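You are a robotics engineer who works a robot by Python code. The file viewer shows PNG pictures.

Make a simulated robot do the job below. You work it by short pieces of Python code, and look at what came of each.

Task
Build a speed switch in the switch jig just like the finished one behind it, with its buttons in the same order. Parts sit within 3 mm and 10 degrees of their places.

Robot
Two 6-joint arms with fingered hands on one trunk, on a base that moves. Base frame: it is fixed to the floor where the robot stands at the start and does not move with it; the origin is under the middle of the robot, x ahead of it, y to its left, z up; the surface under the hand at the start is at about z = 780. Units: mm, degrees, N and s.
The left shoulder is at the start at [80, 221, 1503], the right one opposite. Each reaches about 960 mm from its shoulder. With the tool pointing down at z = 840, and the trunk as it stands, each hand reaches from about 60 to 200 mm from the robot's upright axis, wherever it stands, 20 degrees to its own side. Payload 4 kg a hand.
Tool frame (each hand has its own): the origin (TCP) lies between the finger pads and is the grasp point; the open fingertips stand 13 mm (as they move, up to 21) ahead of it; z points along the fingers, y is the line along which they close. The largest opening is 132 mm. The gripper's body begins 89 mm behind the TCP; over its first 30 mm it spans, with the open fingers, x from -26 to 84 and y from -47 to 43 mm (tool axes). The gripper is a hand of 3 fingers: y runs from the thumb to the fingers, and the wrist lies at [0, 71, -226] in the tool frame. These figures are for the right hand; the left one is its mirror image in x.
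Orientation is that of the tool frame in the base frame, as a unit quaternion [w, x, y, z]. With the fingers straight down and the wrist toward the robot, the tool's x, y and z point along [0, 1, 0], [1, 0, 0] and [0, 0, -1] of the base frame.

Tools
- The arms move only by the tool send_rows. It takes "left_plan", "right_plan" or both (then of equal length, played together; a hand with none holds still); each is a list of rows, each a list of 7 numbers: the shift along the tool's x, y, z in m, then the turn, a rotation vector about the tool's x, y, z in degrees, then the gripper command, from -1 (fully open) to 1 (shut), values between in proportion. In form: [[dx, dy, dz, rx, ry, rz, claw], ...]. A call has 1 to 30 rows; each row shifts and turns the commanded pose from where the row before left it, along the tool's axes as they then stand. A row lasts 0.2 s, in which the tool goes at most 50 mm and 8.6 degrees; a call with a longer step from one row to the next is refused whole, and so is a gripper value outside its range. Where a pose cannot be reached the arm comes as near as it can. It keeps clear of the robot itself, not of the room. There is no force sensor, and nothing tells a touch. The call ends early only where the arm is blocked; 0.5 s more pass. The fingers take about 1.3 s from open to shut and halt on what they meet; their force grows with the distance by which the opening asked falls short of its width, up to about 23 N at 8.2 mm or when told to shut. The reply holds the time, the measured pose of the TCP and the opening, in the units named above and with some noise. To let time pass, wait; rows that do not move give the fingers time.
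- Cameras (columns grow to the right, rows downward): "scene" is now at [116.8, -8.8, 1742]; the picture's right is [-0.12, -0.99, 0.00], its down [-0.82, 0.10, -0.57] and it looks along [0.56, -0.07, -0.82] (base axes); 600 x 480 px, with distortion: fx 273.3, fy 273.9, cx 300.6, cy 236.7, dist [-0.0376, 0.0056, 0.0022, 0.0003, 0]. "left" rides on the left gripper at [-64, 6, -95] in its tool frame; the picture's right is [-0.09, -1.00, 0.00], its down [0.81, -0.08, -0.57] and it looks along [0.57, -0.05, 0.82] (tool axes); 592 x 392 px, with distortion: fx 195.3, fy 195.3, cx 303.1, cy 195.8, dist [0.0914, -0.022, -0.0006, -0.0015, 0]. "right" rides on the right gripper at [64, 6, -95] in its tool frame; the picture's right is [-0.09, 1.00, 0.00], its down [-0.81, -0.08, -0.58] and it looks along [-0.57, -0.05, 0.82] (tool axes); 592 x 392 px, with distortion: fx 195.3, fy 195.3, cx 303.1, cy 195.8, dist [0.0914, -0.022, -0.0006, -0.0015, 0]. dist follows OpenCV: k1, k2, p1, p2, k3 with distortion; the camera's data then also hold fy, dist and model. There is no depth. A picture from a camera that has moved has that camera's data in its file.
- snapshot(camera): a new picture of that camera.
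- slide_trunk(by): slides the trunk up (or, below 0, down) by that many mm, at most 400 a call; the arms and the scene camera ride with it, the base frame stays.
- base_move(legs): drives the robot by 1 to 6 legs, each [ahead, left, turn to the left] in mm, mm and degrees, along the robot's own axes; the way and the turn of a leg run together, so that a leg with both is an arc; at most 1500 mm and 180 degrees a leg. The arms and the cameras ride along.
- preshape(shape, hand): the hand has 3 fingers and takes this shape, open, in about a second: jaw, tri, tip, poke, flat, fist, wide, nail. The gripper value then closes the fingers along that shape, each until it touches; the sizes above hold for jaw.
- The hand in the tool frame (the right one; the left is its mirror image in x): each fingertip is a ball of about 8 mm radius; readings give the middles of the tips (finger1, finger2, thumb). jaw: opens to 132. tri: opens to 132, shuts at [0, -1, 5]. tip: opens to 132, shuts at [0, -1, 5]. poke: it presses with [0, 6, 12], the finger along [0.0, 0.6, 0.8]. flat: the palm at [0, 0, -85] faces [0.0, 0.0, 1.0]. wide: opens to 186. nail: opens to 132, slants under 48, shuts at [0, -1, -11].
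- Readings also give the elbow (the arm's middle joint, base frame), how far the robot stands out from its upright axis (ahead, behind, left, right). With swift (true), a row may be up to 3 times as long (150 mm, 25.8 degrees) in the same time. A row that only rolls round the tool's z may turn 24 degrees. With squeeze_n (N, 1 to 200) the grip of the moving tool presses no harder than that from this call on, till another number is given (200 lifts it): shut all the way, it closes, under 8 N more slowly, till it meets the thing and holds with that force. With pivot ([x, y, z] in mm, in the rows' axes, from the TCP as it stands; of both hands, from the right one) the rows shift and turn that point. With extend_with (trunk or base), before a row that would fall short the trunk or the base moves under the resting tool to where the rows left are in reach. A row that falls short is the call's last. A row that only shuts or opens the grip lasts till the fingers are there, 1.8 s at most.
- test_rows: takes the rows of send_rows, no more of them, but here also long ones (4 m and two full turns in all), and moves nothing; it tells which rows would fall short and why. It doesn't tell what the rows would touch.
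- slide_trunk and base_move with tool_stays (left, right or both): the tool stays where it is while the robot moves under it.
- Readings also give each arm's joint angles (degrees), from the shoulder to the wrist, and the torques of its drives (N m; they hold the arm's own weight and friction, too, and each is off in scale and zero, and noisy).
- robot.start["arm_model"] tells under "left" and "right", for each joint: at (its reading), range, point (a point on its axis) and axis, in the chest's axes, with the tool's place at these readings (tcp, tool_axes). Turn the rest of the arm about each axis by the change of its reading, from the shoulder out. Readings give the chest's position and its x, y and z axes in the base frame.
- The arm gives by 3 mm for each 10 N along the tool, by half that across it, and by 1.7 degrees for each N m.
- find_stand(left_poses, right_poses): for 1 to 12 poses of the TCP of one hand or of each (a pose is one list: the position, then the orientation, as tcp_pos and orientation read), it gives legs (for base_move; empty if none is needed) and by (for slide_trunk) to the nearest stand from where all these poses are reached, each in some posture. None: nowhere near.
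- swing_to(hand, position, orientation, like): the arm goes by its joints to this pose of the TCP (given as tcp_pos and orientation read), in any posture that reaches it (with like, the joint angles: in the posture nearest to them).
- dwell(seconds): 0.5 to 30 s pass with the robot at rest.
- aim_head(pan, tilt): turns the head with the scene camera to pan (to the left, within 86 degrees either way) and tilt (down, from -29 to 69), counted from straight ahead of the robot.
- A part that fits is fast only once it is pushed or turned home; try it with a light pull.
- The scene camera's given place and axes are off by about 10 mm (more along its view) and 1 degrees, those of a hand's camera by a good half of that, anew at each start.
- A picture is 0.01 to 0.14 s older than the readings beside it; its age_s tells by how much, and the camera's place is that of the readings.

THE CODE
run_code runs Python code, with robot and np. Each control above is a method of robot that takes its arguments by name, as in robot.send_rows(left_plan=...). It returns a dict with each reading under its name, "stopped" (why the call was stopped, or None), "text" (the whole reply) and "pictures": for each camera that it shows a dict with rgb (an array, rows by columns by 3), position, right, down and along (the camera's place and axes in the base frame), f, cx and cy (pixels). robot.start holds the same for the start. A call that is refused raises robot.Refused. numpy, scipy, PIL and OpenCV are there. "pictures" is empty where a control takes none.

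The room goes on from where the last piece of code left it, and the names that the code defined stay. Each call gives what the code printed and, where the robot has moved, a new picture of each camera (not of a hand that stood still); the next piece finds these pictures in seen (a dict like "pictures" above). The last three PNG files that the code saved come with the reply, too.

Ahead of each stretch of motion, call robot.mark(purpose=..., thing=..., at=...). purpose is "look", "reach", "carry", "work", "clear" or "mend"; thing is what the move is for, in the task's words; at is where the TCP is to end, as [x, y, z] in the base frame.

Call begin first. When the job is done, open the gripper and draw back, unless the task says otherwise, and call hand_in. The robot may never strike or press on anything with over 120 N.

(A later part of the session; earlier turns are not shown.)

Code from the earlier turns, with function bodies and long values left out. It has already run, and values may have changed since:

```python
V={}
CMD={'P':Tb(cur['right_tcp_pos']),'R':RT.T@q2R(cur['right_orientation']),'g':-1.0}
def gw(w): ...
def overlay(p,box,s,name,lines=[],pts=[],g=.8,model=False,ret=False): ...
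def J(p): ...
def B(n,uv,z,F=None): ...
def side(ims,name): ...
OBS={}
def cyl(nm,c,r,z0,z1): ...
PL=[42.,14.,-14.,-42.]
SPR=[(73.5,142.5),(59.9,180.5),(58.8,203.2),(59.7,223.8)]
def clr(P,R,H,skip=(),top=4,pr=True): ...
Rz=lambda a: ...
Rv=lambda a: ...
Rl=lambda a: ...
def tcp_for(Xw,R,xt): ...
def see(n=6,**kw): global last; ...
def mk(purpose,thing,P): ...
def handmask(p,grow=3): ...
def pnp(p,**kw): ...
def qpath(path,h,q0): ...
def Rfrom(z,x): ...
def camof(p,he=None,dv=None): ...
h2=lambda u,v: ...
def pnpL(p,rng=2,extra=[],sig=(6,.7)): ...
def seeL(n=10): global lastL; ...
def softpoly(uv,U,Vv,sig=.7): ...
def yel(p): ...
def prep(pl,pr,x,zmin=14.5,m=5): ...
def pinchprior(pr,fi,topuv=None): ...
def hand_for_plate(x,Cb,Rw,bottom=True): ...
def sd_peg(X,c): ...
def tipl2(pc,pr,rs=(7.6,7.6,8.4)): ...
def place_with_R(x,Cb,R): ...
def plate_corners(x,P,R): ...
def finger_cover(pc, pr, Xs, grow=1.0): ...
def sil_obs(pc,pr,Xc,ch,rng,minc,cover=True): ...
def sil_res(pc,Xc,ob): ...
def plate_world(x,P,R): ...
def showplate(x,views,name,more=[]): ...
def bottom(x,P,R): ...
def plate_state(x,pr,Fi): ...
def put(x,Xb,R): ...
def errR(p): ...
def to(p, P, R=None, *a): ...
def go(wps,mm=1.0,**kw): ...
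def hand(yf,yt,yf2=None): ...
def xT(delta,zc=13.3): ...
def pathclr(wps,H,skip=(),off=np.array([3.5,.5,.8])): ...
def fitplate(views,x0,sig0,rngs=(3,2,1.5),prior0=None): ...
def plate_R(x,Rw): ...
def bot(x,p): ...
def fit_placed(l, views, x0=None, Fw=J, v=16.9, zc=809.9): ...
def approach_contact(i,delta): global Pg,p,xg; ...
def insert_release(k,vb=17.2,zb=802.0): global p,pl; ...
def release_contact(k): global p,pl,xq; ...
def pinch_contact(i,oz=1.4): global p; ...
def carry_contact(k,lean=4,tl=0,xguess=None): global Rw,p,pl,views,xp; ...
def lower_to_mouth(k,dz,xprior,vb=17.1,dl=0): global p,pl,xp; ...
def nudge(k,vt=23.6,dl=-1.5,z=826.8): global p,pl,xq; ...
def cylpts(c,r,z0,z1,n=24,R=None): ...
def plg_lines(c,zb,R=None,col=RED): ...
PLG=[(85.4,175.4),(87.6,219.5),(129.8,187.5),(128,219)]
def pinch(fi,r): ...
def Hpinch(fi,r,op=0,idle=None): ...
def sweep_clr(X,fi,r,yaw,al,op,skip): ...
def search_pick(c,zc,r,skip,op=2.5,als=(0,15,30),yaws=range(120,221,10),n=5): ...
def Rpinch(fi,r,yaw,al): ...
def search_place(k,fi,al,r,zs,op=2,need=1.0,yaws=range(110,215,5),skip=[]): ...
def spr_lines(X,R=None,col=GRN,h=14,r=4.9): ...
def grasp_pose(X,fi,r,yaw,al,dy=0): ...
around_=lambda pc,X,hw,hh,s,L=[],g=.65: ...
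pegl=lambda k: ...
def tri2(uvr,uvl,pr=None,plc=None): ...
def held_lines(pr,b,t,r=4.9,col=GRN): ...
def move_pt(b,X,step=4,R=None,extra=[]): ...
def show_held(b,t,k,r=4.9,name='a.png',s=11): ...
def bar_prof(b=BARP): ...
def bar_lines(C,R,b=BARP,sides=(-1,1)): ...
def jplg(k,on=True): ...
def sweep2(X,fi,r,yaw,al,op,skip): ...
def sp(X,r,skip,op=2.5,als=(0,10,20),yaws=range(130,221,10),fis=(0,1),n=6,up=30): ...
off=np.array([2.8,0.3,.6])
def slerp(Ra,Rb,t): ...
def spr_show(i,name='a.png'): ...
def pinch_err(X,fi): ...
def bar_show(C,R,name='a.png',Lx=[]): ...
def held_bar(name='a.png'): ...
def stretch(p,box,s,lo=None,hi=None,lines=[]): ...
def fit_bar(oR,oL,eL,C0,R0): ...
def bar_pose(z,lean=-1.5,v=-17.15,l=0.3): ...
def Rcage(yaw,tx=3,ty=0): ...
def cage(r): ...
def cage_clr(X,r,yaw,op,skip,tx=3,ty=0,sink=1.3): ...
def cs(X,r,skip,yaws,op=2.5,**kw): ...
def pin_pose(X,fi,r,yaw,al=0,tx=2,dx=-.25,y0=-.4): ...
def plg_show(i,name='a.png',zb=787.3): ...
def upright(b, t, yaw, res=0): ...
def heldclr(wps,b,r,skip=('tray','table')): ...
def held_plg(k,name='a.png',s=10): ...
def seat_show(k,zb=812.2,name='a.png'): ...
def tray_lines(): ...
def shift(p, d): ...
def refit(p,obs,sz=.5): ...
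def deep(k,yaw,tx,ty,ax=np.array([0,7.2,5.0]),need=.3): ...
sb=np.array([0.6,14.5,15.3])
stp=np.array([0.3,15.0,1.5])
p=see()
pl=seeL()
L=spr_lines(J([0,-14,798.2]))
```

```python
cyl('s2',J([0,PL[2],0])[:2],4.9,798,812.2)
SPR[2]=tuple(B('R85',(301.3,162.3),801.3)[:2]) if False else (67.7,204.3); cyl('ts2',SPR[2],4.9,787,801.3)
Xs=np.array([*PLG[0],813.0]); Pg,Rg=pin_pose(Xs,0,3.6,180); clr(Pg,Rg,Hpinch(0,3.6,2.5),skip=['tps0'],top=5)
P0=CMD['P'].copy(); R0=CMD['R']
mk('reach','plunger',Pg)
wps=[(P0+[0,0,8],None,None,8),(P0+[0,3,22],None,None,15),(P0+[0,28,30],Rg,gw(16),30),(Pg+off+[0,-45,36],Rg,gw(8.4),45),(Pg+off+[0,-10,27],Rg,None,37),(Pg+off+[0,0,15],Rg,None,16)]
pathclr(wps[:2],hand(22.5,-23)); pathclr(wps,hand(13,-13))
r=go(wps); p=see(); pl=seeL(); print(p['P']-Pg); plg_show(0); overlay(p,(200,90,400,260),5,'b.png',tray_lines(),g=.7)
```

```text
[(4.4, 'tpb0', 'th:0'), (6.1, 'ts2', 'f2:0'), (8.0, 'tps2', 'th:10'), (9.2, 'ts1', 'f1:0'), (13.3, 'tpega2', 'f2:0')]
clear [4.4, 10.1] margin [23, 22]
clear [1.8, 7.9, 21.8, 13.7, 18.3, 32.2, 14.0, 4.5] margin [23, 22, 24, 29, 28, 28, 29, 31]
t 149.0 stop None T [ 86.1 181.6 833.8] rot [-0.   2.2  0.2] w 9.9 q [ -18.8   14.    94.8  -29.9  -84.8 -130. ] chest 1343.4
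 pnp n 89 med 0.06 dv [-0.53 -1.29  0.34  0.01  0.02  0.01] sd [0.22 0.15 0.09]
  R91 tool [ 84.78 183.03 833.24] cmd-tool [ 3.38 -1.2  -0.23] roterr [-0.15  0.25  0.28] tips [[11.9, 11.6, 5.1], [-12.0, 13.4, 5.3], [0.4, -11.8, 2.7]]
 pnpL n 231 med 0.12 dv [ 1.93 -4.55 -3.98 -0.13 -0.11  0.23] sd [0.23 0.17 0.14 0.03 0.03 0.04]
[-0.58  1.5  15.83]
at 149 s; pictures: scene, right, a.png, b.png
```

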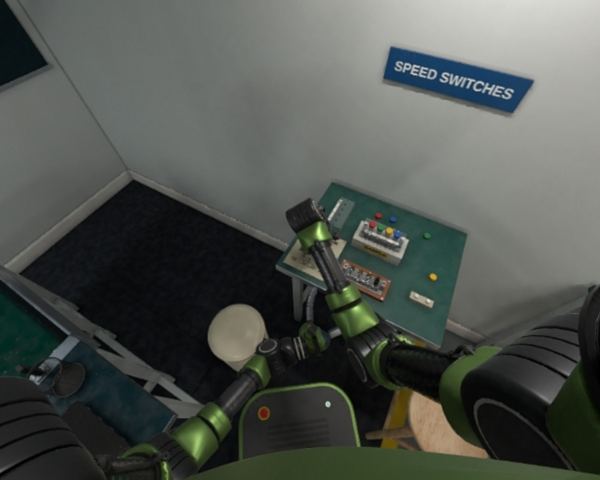

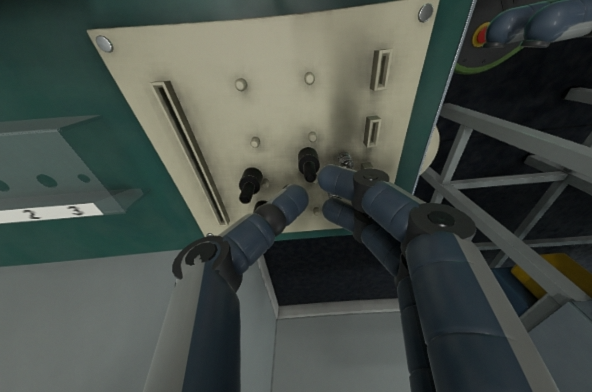

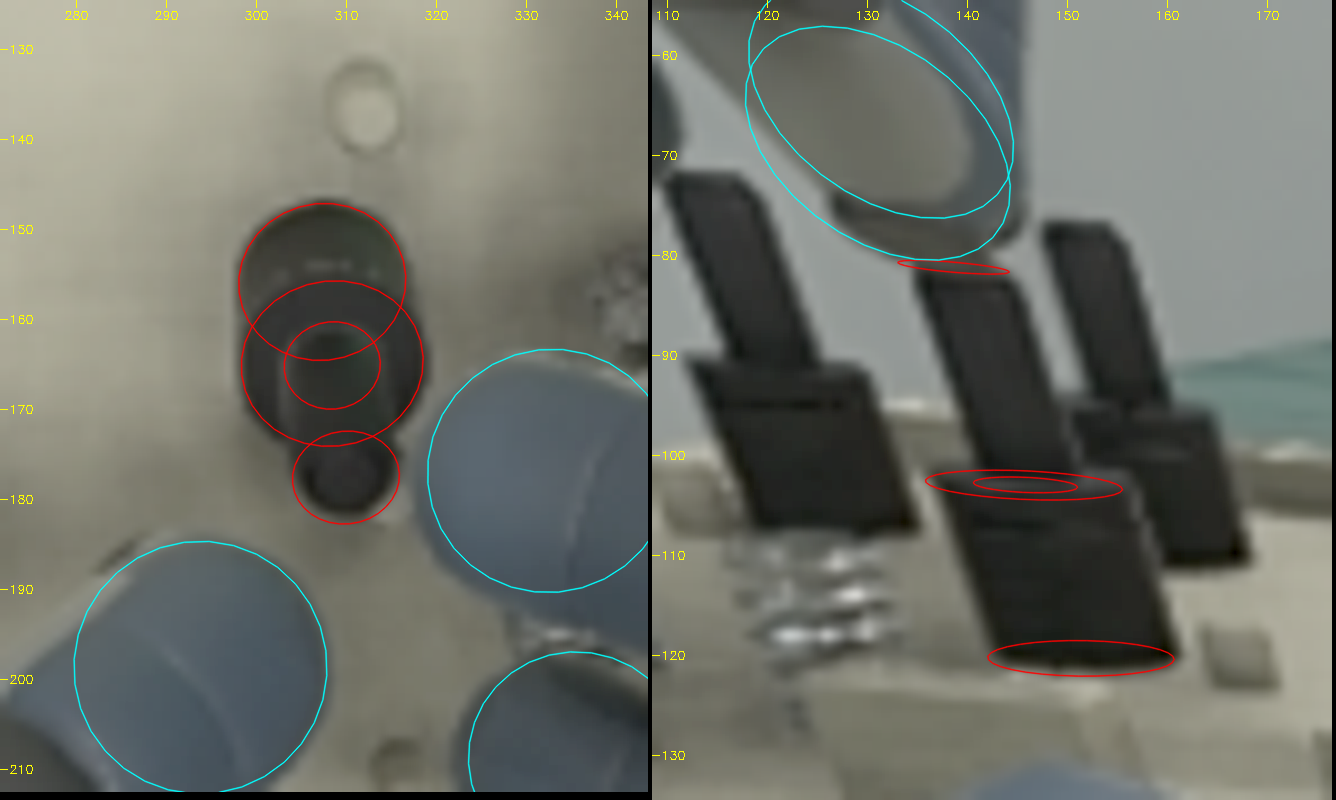

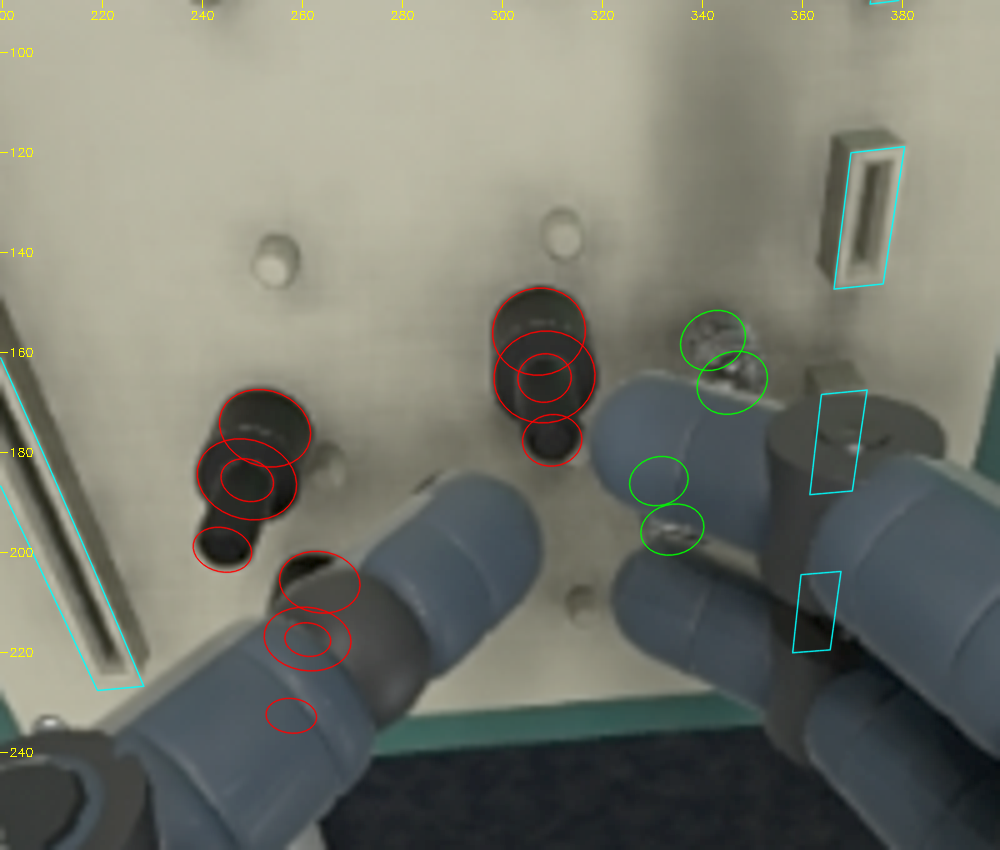

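```python
def to2(p,P,R=None,step=6,g=None,m=np.array([2.8,0,.9]),k=.55):
    o=p['cmd'][0]-p['P']; o=o*(1-k)+m*k
    return (np.array(P)+o,None if R is None else errR(p)@R,g,step)
r=go([to2(p,Pg+[0,0,11],Rg,6,gw(11.5)),to2(p,Pg,Rg,6)]); p=see(); pl=seeL(); print(p['P']-Pg, 'stem in tool',p['R'].T@(Xs-p['P'])); plg_show(0)
```

```text
t 150.3 stop None T [ 87.7 180.8 818.3] rot [ 0.1  1.8 -0.3] w 11.1 q [ -18.7   13.3   93.1  -30.3  -82.6 -128.3] chest 1343.5
 pnp n 98 med 0.05 dv [ 0.83 -0.8   0.2   0.04 -0.01  0.07] sd [0.21 0.13 0.08]
  R92 tool [ 86.07 181.38 818.11] cmd-tool [ 2.34 -0.39 -0.31] roterr [-0.04 -0.01  0.07] tips [[11.8, 14.3, 4.6], [-11.9, 13.4, 4.2], [-0.7, -15.8, 4.3]]
 pnpL n 227 med 0.11 dv [ 1.93 -4.53 -3.95 -0.14 -0.12  0.22] sd [0.24 0.17 0.14 0.03 0.03 0.04]
[ 0.72 -0.15  0.7 ] stem in tool [5.79 0.3  5.11]
at 150 s; pictures: scene, right, a.png
```

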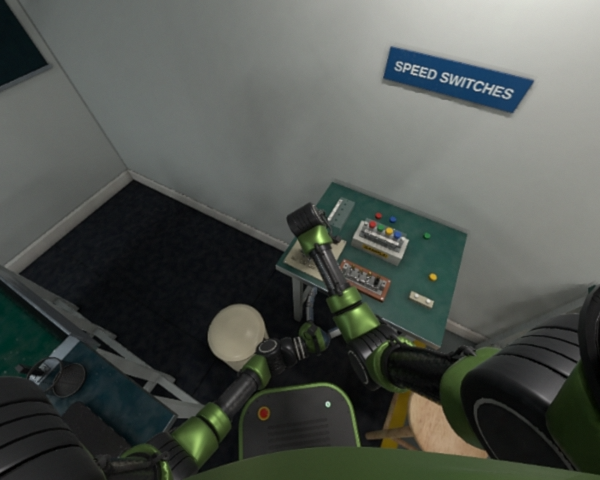

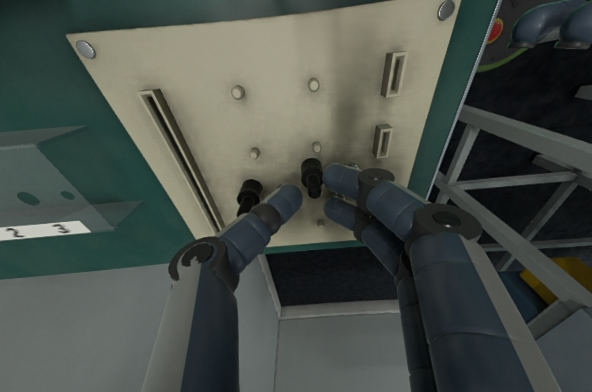

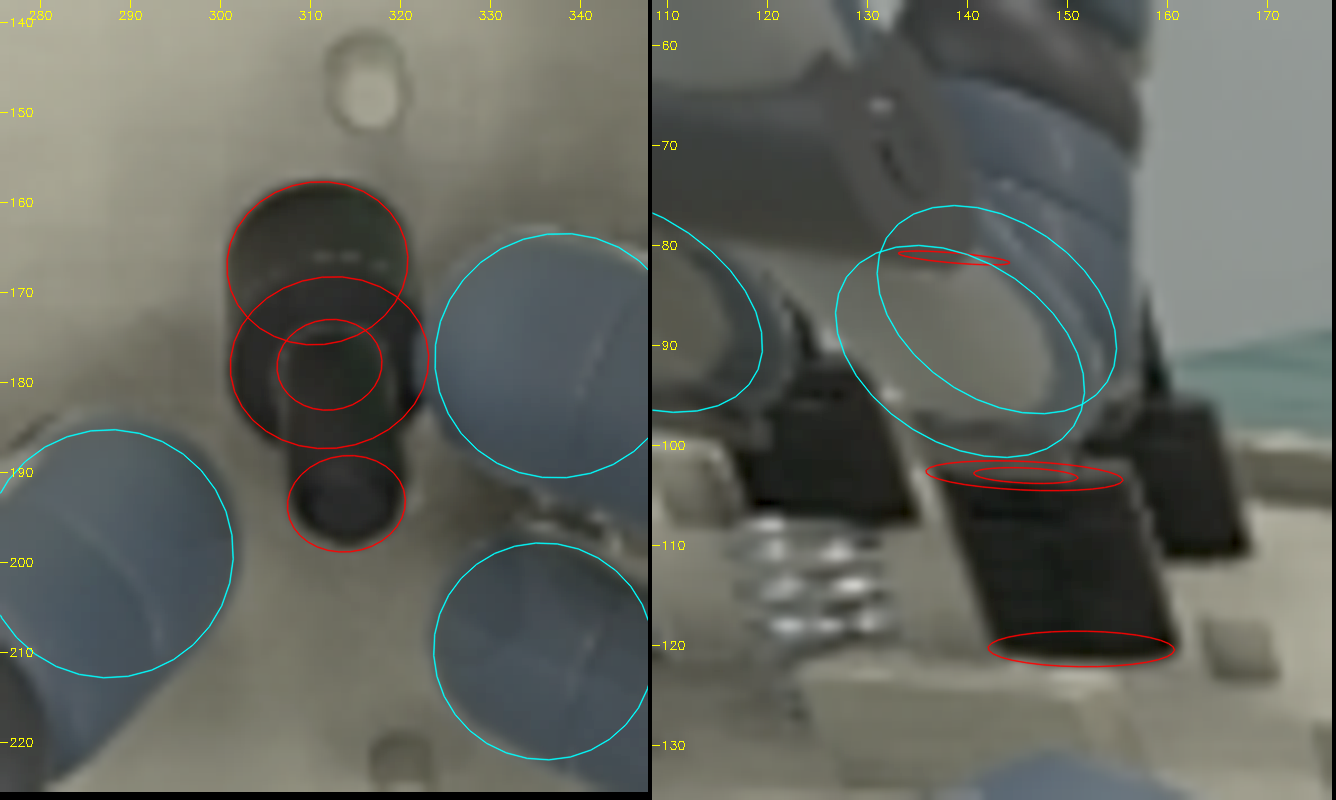

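```python
r=go([(None,None,gw(1.2))],squeeze_n=4); p=see(); pl=seeL(); plg_show(0)
```

```text
t 151.4 stop None T [ 88.  180.6 817.9] rot [ 0.1  1.8 -0.3] w 0.2 q [ -18.8   13.3   93.   -30.4  -82.5 -128.3] chest 1343.4
 pnp n 93 med 0.05 dv [ 0.82 -0.8   0.09  0.04 -0.01  0.07] sd [0.21 0.13 0.08]
  R93 tool [ 85.88 181.52 817.49] cmd-tool [ 2.54 -0.53  0.31] roterr [-0.05 -0.    0.07] tips [[12.3, 10.3, 5.9], [-12.4, 4.2, 3.6], [-0.3, -8.8, 3.6]]
 pnpL n 229 med 0.11 dv [ 1.95 -4.49 -3.97 -0.14 -0.1   0.22] sd [0.23 0.16 0.14 0.03 0.03 0.04]
at 151 s; pictures: scene, right, a.png
```

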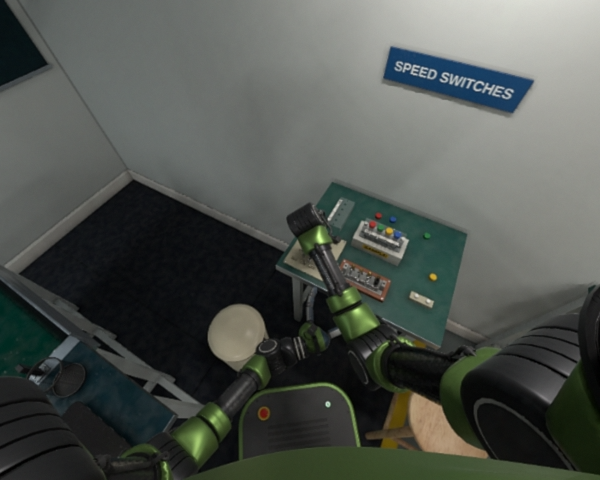

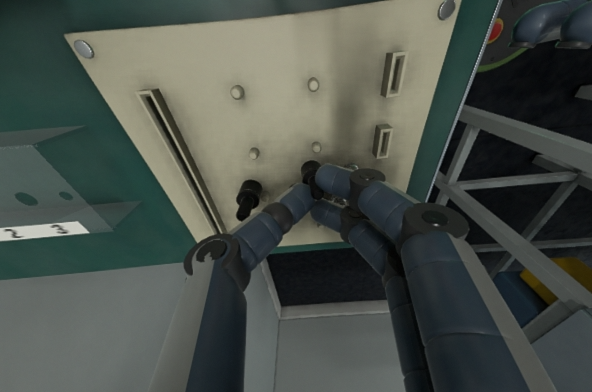

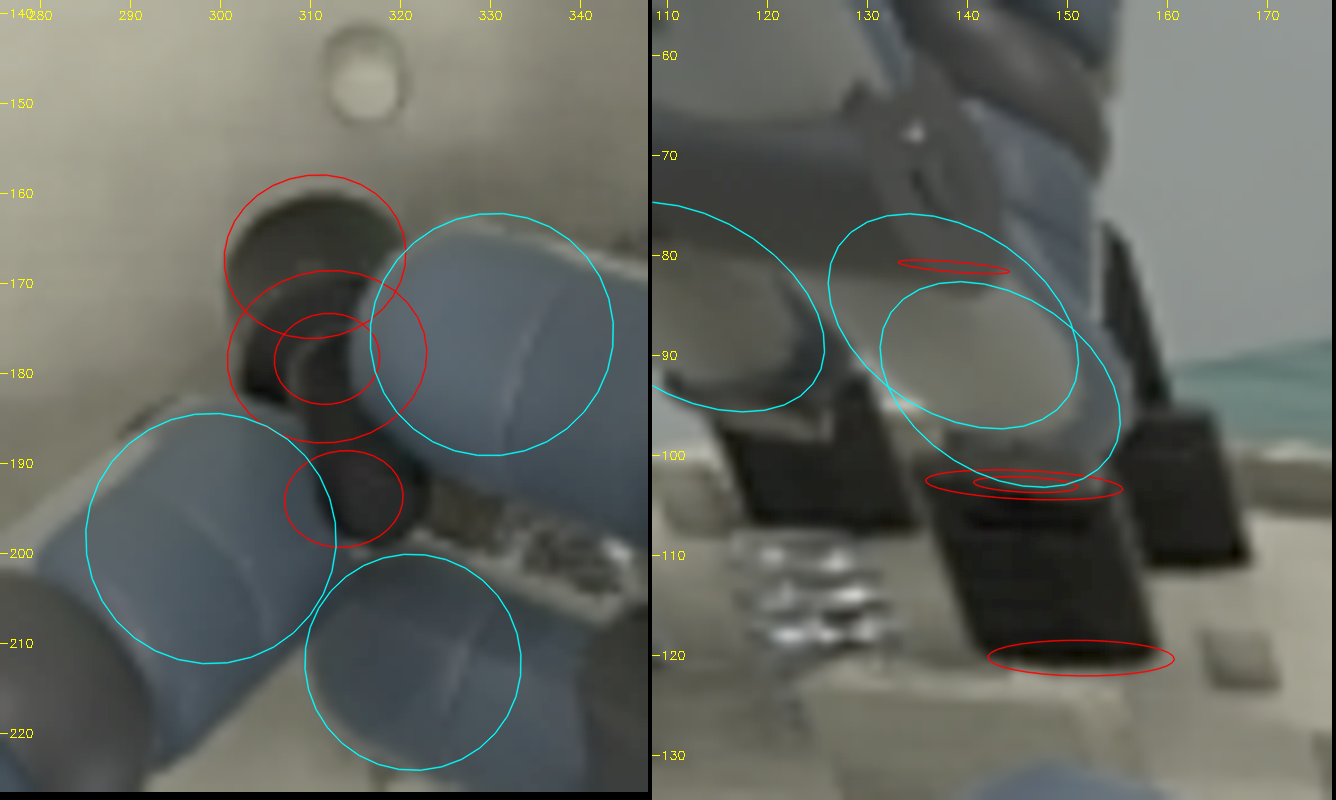

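```python
for k in ('tpb0','tps0'): OBS.pop(k)
pb=np.array([4.6,-0.9,29.6]); pt=np.array([6.0,2.0,-2.2])
def carry_plg(k,yaw,dz=18):
    global p,pl
    Rp=upright(pb,pt,yaw); Pp=J([0,PL[k],813])-Rp@pb; print(Pp,Rp[:,2])
    mk('carry','plunger',Pp)
    P0=CMD['P'].copy(); R0=CMD['R']; zt=Pp[2]+30
    d=Pp+off-P0; d[2]=0; u=d/np.linalg.norm(d); top=lambda X:np.array([X[0],X[1],zt])
    wps=[(P0+[0,0,7],None,None,7),(P0+[0,0,22],None,None,15),(P0+u*6+[0,0,43],None,None,23),(top(P0+u*34),slerp(R0,Rp,.25),None,32),(top(Pp+off-u*34),Rp,None,45),(top(Pp+off-u*7)-[0,0,2],Rp,None,30),(Pp+off+[0,0,dz],Rp,None,13)]
    pathclr(wps,hand(9.5,-8.6,5)); heldclr(wps,pb,7)
    return wps
wps=carry_plg(2,180)
r=go(wps); p=see(); pl=seeL(); held_plg(2)
```

```text
[ 78.25 -10.08 842.33] [-0.09 -0.04 -0.99]
clear [14.1, 26.3, 42.2, 62.1, 38.8, 29.1, 34.4, 26.4, 15.5] margin [32, 30, 27, 24, 24, 23, 23, 21, 21]
held [6.8, 16.7, 33.3, 49.5, 29.6, 12.9, 18.4, 16.4, 9.2]
t 153.8 stop None T [ 80.8  -9.6 860.6] rot [-2.6  5.4  0.2] w 0.2 q [   0.5   -3.   120.6  -20.6  -88.9 -151.4] chest 1342.2
 pnp n 238 med 0.16 dv [ 0.11  0.36  0.11 -0.05 -0.01  0.01] sd [0.18 0.09 0.1 ]
  R94 tool [ 78.58  -9.31 859.78] cmd-tool [ 2.47 -0.46  1.15] roterr [-0.1   0.07  0.19] tips [[11.9, 8.2, 6.5], [-12.1, 3.7, 3.9], [-0.3, -8.8, 3.6]]
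 pnpL n 222 med 0.11 dv [ 1.97 -4.61 -3.96 -0.14 -0.09  0.21] sd [0.23 0.16 0.14 0.02 0.03 0.04]
foot [  0.31 -13.29 830.47] lean [0.1 0.1]
at 154 s; pictures: scene, right, a.png
```

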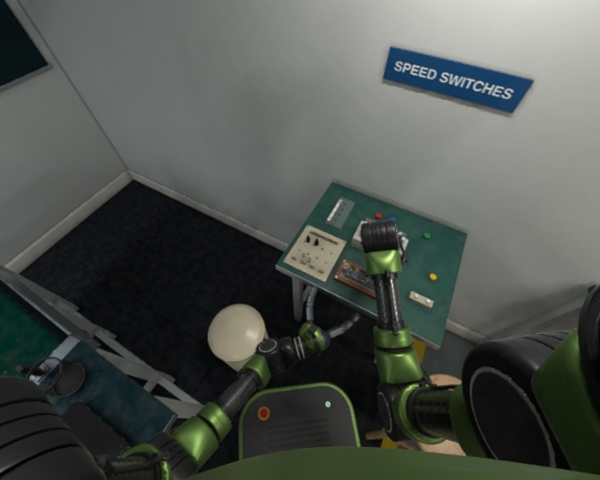

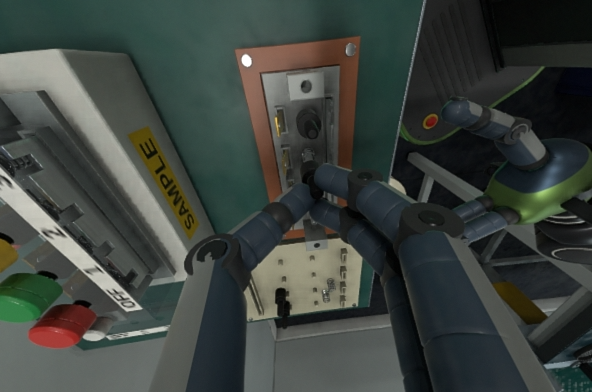

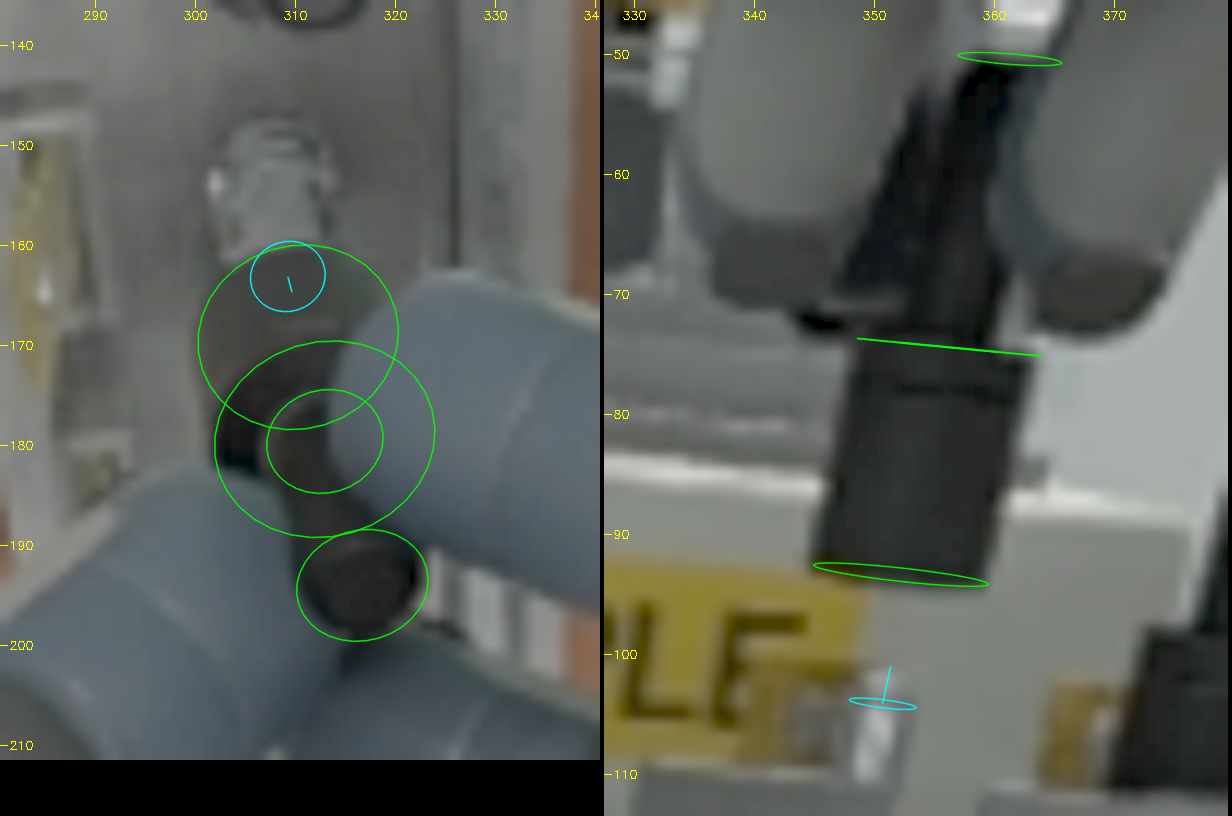

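```python
pb=np.array([4.3,-1.0,30.1]); pt=np.array([5.7,1.9,-1.7])
r=go([to2(p,J([0,-14,825])-p['R']@pb,p['R'],6,k=.3),to2(p,J([0,-14,819])-p['R']@pb,p['R'],3,k=.3)]); p=see(); pl=seeL(); held_plg(2)
```

```text
t 154.8 stop None T [ 79.9 -11.8 848.6] rot [-2.6  5.2  0.1] w 0.2 q [   0.5   -3.6  119.4  -20.7  -87.2 -150.8] chest 1342.1
 pnp n 240 med 0.16 dv [-1.12  0.32 -0.5  -0.09  0.02  0.07] sd [0.17 0.09 0.09]
  R95 tool [ 78.76  -9.76 849.62] cmd-tool [ 2.01 -0.86  0.29] roterr [-0.15  0.05  0.14] tips [[11.9, 8.2, 6.5], [-12.1, 3.7, 3.9], [-0.3, -8.8, 3.6]]
 pnpL n 213 med 0.15 dv [ 1.94 -4.73 -3.97 -0.13 -0.09  0.21] sd [0.23 0.16 0.14 0.02 0.03 0.04]
foot [  0.55 -13.49 819.79] lean [0.  0.2]
at 155 s; pictures: scene, right, a.png
```

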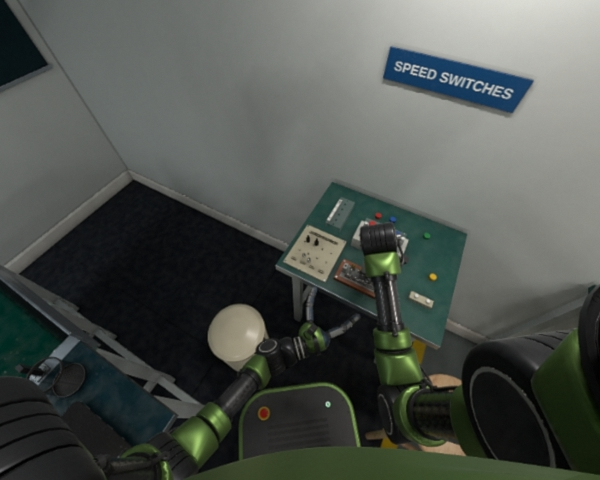

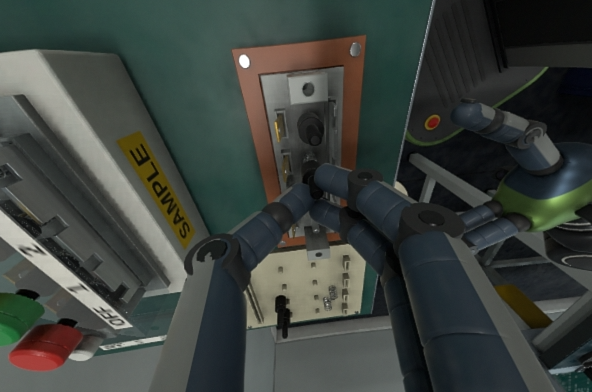

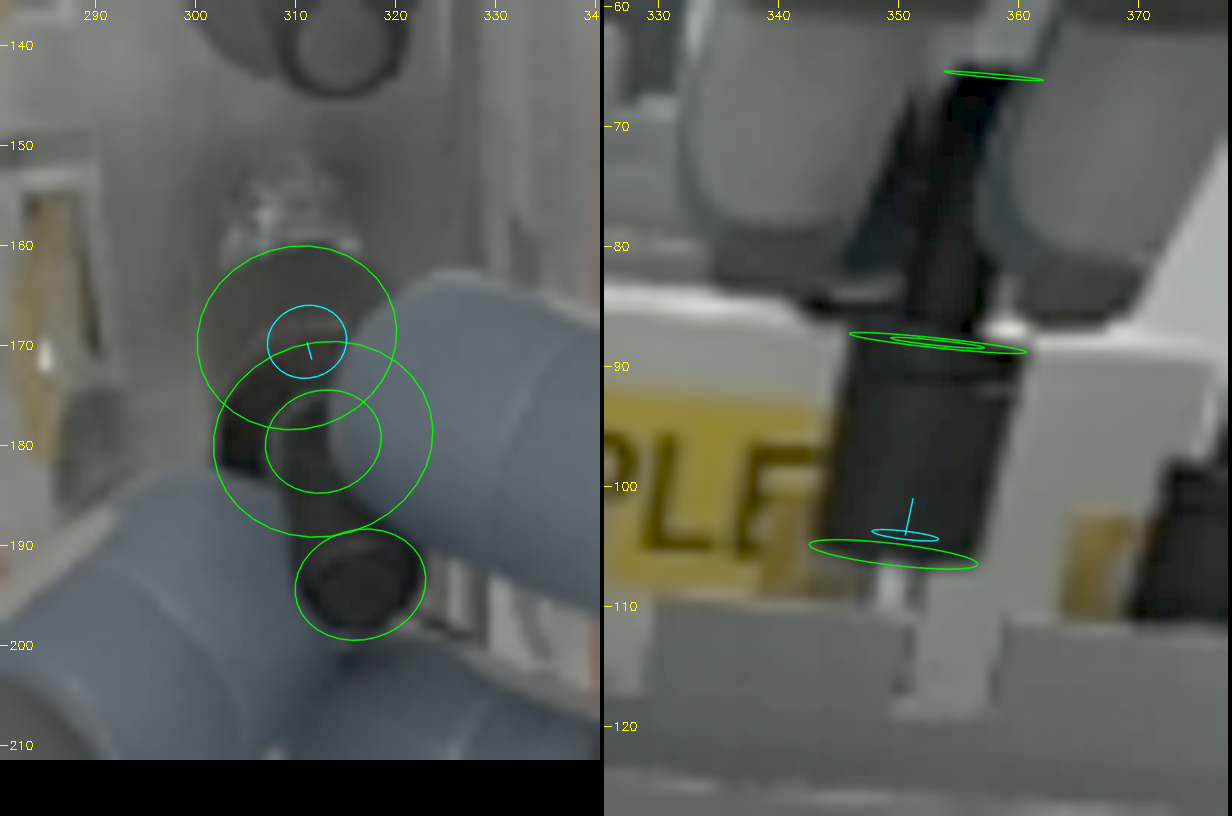

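```python
P=J([0.1,-14,813.8])-p['R']@pb
r=go([to(p,P,p['R'],3.2)]); mk('clear','plunger',CMD['P']+[0,0,20]); r=go([(None,None,gw(8))]); p=see(); pl=seeL(); seat_show(2); jplg(2)
L=[]
for j in (1,2): L+=spr_lines([*SPR[j],787.3])
overlay(V['R85'],(280,100,320,180),9,'b.png',L,g=.7)
print('S1'); cs([*SPR[1],798.3],4.9,['ts1'],range(165,200,5),op=2.6,sink=2.8)
```

```text
t 155.6 stop None T [ 80.6 -12.2 843.5] rot [-2.6  5.2  0.1] w 0.2 q [   0.7   -4.1  118.8  -20.6  -86.1 -150.6] chest 1342.2
t 156.7 stop None T [ 80.5 -12.3 843.4] rot [-2.6  5.2  0.1] w 6.8 q [   0.7   -4.1  118.8  -20.6  -86.1 -150.6] chest 1342.1
 pnp n 255 med 0.14 dv [-0.56 -0.72  0.65  0.01 -0.02 -0.02] sd [0.16 0.08 0.09]
  R96 tool [ 78.72 -11.51 843.12] cmd-tool [1.6  0.38 0.8 ] roterr [-0.12  0.07  0.16] tips [[12.0, 13.4, 4.7], [-11.8, 10.4, 4.8], [0.4, -12.5, 4.7]]
 pnpL n 209 med 0.13 dv [ 1.94 -4.75 -3.96 -0.13 -0.09  0.22] sd [0.23 0.16 0.14 0.02 0.03 0.04]
S1
   165 21 [(-2.4, 'trim1', 'f1'), (1.4, 'ts2', 'f2'), (1.7, 'trim2', 'f2')]
   170 24 [(-2.0, 'trim1', 'f1'), (0.8, 'trim2', 'f2'), (1.9, 'ts2', 'f2')]
   175 26 [(-1.3, 'trim1', 'f1'), (0.1, 'trim2', 'f2'), (2.4, 'ts2', 'f2')]
   180 28 [(-0.7, 'trim2', 'f2'), (-0.6, 'trim1', 'f1'), (2.8, 'tray', 'th')]
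   185 31 [(-1.5, 'trim2', 'f2'), (0.2, 'trim1', 'f1'), (2.8, 'tray', 'th')]
   190 33 [(-2.1, 'trim2', 'f2'), (1.0, 'trim1', 'f1'), (2.8, 'tray', 'th')]
   195 29 [(-2.6, 'trim2', 'f2'), (1.8, 'trim1', 'f1'), (2.3, 'tpega2', 'th')]
at 157 s; pictures: scene, right, a.png, b.png
```

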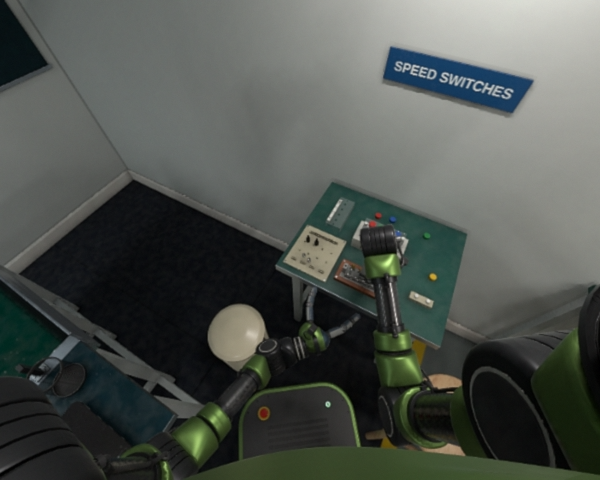

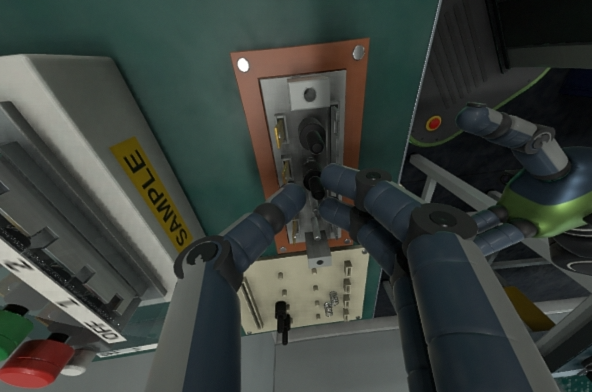

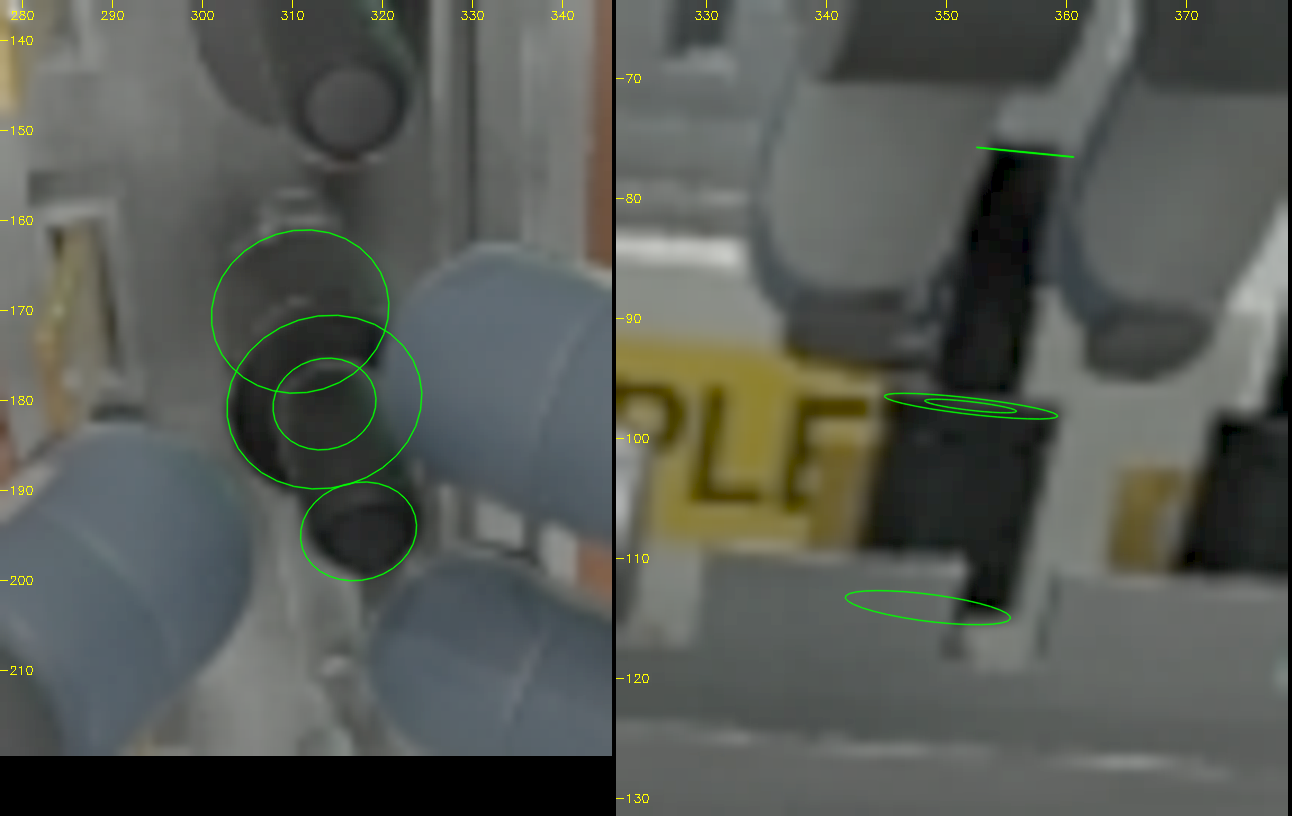

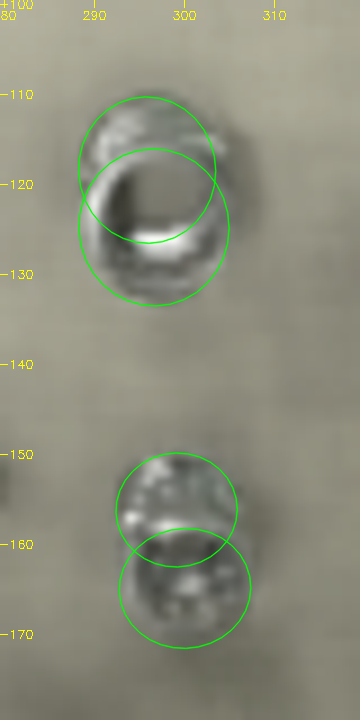

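```python
SPR[1]=(59.4,179.7); SPR[2]=(67.6,204.2)
Xs=np.array([*SPR[1],798.7]); Rg=Rcage(179.5,3.5); Pg=Xs-Rg@np.array([0,5.3,4.4]); clr(Pg,Rg,hand(11,-11.6),top=6)
P0=CMD['P'].copy(); R0=CMD['R']
mk('reach','spring',Pg)
wps=[(P0+[0,0,8],None,None,8),(P0+[0,2,19],None,None,12),(P0+[-2,30,22],slerp(R0,Rg,.3),gw(9),30),(Pg+off+[0,-50,50],Rg,gw(9),48),(Pg+off+[0,-12,35],Rg,gw(5.6),42),(Pg+off+[0,0,24],Rg,None,18),(Pg+off+[0,0,13],Rg,None,11)]
pathclr(wps,hand(12.5,-12.5))
r=go(wps); p=see(); pl=seeL(); print(p['P']-Pg); spr_show(1)
```

```text
[(0.5, 'trim1', 'f1:1'), (0.5, 'trim2', 'f2:1'), (0.5, 'ts1', 'f2:0'), (3.0, 'tray', 'th:0'), (5.6, 'tpega2', 'th:0'), (6.0, 'ts2', 'f2:0')]
clear [1.2, 8.0, 21.2, 18.2, 22.2, 45.4, 24.8, 15.5, 6.1] margin [21, 21, 24, 25, 25, 25, 27, 29, 31]
t 159.1 stop None T [ 66.3 179.5 815.4] rot [-0.2  3.6 -0.3] w 5.2 q [ -20.2   12.1   94.7  -29.6  -84.9 -127.6] chest 1342.8
 pnp n 93 med 0.05 dv [-0.84 -1.53  1.05  0.01  0.05  0.04] sd [0.2  0.13 0.1 ]
  R97 tool [ 64.53 180.83 816.06] cmd-tool [ 3.23 -0.88  0.31] roterr [-0.23  0.12  0.26] tips [[12.1, 11.2, 5.5], [-11.8, 10.4, 4.8], [-0.2, -12.2, 4.5]]
 pnpL n 229 med 0.11 dv [ 1.95 -4.59 -3.92 -0.13 -0.09  0.22] sd [0.23 0.16 0.14 0.02 0.03 0.04]
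[-0.43  1.18 13.29]
at 159 s; pictures: scene, right, a.png
```

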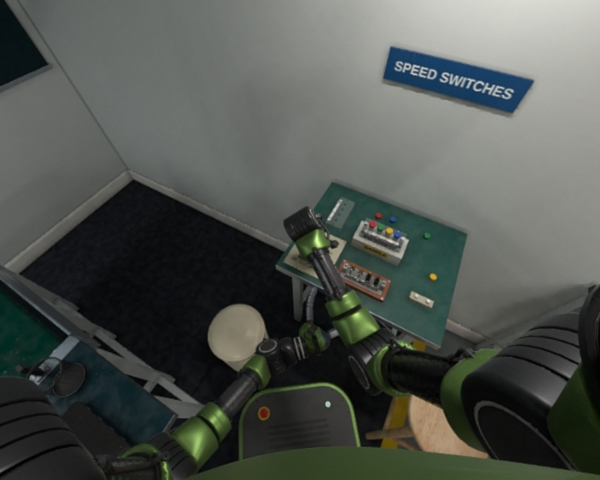

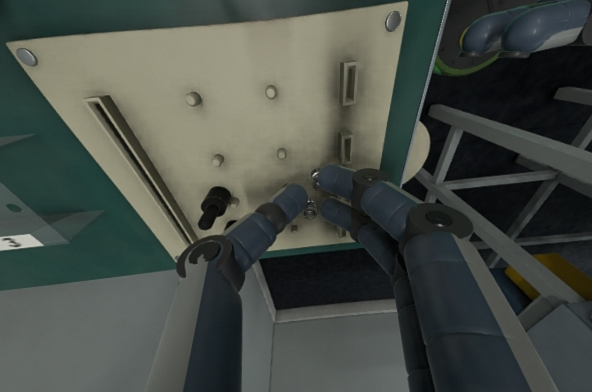

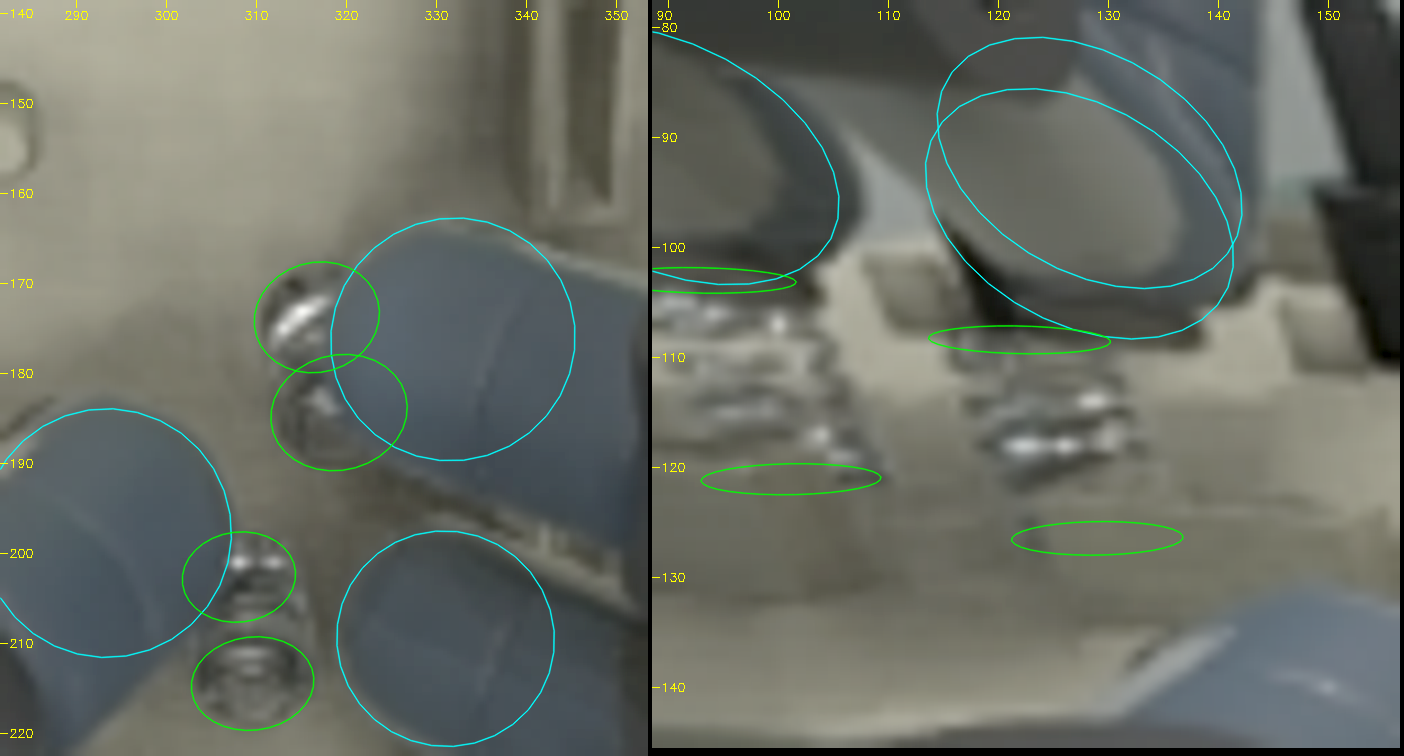

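```python
r=go([to2(p,Pg+[0,0,8],Rg,5.5),to2(p,Pg,Rg,2.8)]); p=see(); pl=seeL(); print(p['P']-Pg,'spring in tool',p['R'].T@(Xs-p['P'])); spr_show(1)
```

```text
t 160.3 stop None T [ 67.5 178.2 801.5] rot [-0.3  3.5 -0.7] w 5.2 q [ -20.1   11.6   93.   -29.8  -83.3 -126.2] chest 1342.7
 pnp n 105 med 0.09 dv [-1.1  -0.59 -0.83  0.07  0.09  0.06] sd [0.18 0.11 0.1 ]
  R98 tool [ 64.74 179.   802.16] cmd-tool [3.21 0.26 1.25] roterr [-0.5   0.33  0.  ] tips [[12.1, 11.2, 5.5], [-11.8, 10.4, 4.8], [-0.2, -12.2, 4.5]]
 pnpL n 223 med 0.12 dv [ 1.99 -4.52 -3.88 -0.13 -0.09  0.22] sd [0.23 0.16 0.14 0.03 0.03 0.04]
[-0.21 -0.65 -0.61] spring in tool [-0.65  5.12  3.79]
at 160 s; pictures: scene, right, a.png
```

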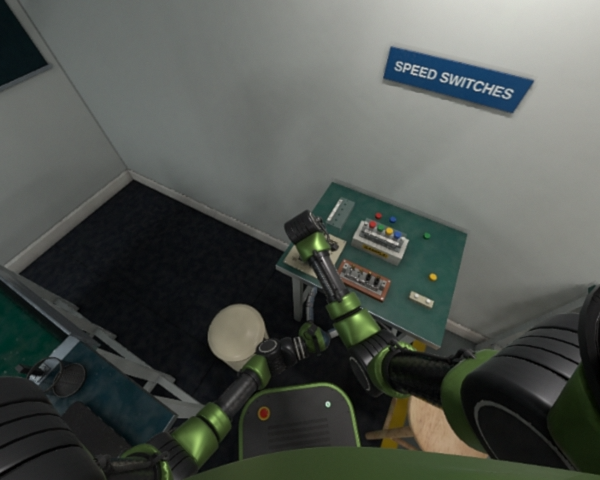

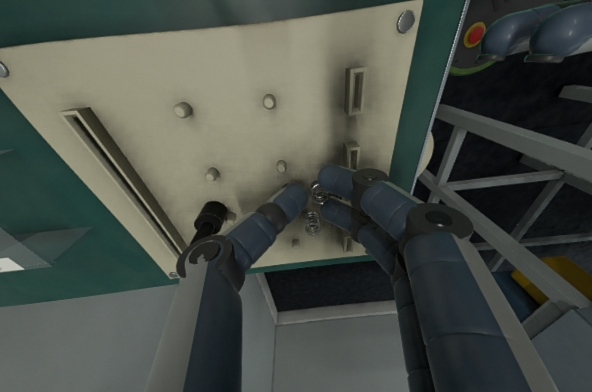

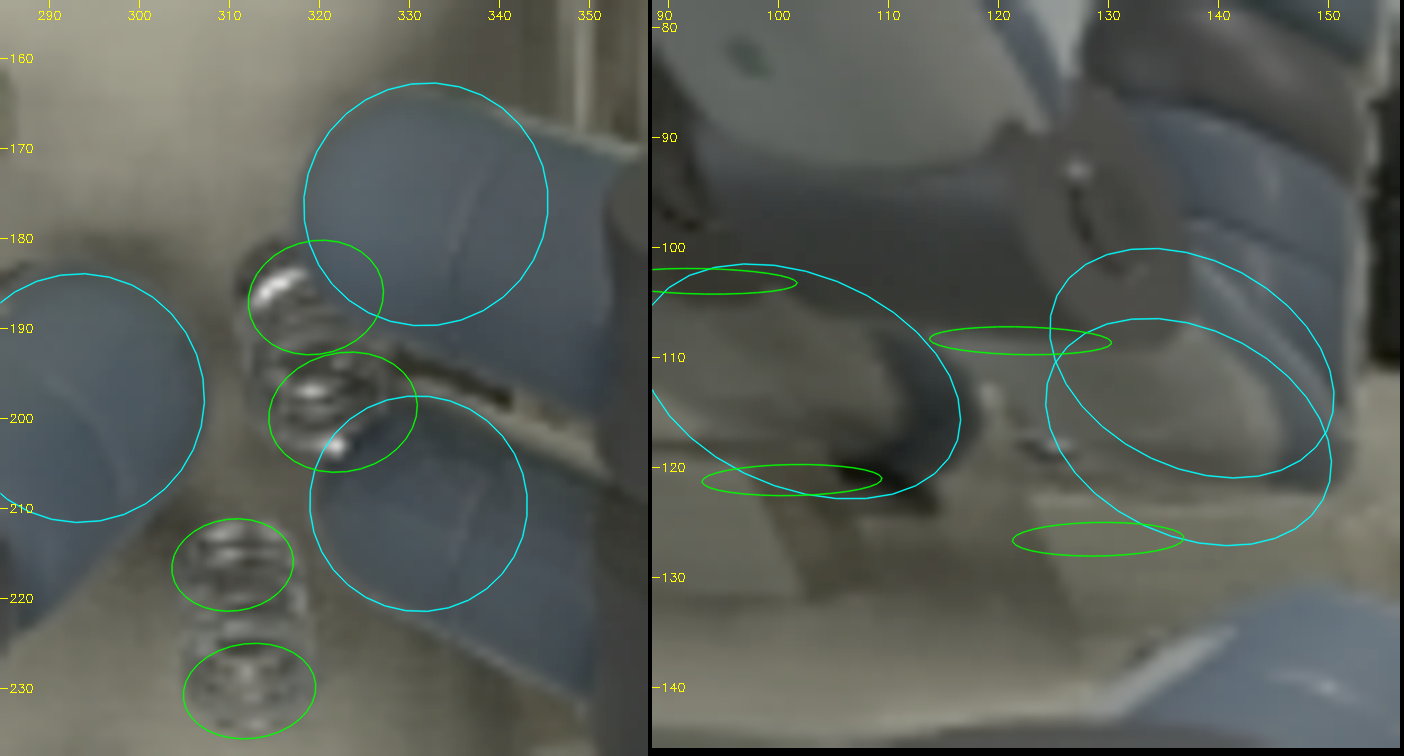

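```python
r=go([(None,None,1.0)],squeeze_n=2.5)
sb=np.array([0,6.5,15.0]); stp=np.array([0,7.3,1.2]); OBS.pop('ts1')
mk('carry','spring',J([0,14,812])-Rcage(179.5)@np.array([0,15,15]))
P0=CMD['P'].copy()
r=go([(P0+[0,0,6],None,None,6),(P0+[0,0,18],None,None,12),(P0+[0,-2,24],None,gw(5),8),(P0+[0,-5,28],None,gw(12),8)]); p=see(); pl=seeL()
sb=np.array([0.2,15.2,15.0]); stp=np.array([0,15.7,1.2])
L=held_lines(p,sb,stp); c=p['P']+p['R']@sb
side([around_(p,c+[0,0,5],30,34,11,L),around_(pl,c,36,36,11,L)],'a.png')
```

```text
t 161.2 stop None T [ 67.4 178.4 801.3] rot [-0.2  3.6 -0.7] w 0.0 q [ -20.1   11.6   92.9  -29.8  -83.3 -126.2] chest 1342.7
t 162.7 stop None T [ 67.1 172.8 831.1] rot [-0.2  3.6 -0.7] w 13.6 q [ -19.6   11.7   97.7  -29.4  -87.2 -129. ] chest 1342.7
 pnp n 110 med 0.07 dv [-0.25 -0.53 -0.29  0.04  0.05  0.08] sd [0.21 0.14 0.11]
  R99 tool [ 65.08 173.05 830.59] cmd-tool [2.87 1.2  0.82] roterr [-0.48  0.27  0.  ] tips [[12.9, 16.1, 5.6], [-12.7, 15.2, 4.9], [-0.2, -14.8, 3.7]]
 pnpL n 237 med 0.12 dv [ 1.99 -4.47 -3.9  -0.14 -0.09  0.22] sd [0.23 0.16 0.14 0.02 0.03 0.04]
at 163 s; pictures: scene, right, a.png
```

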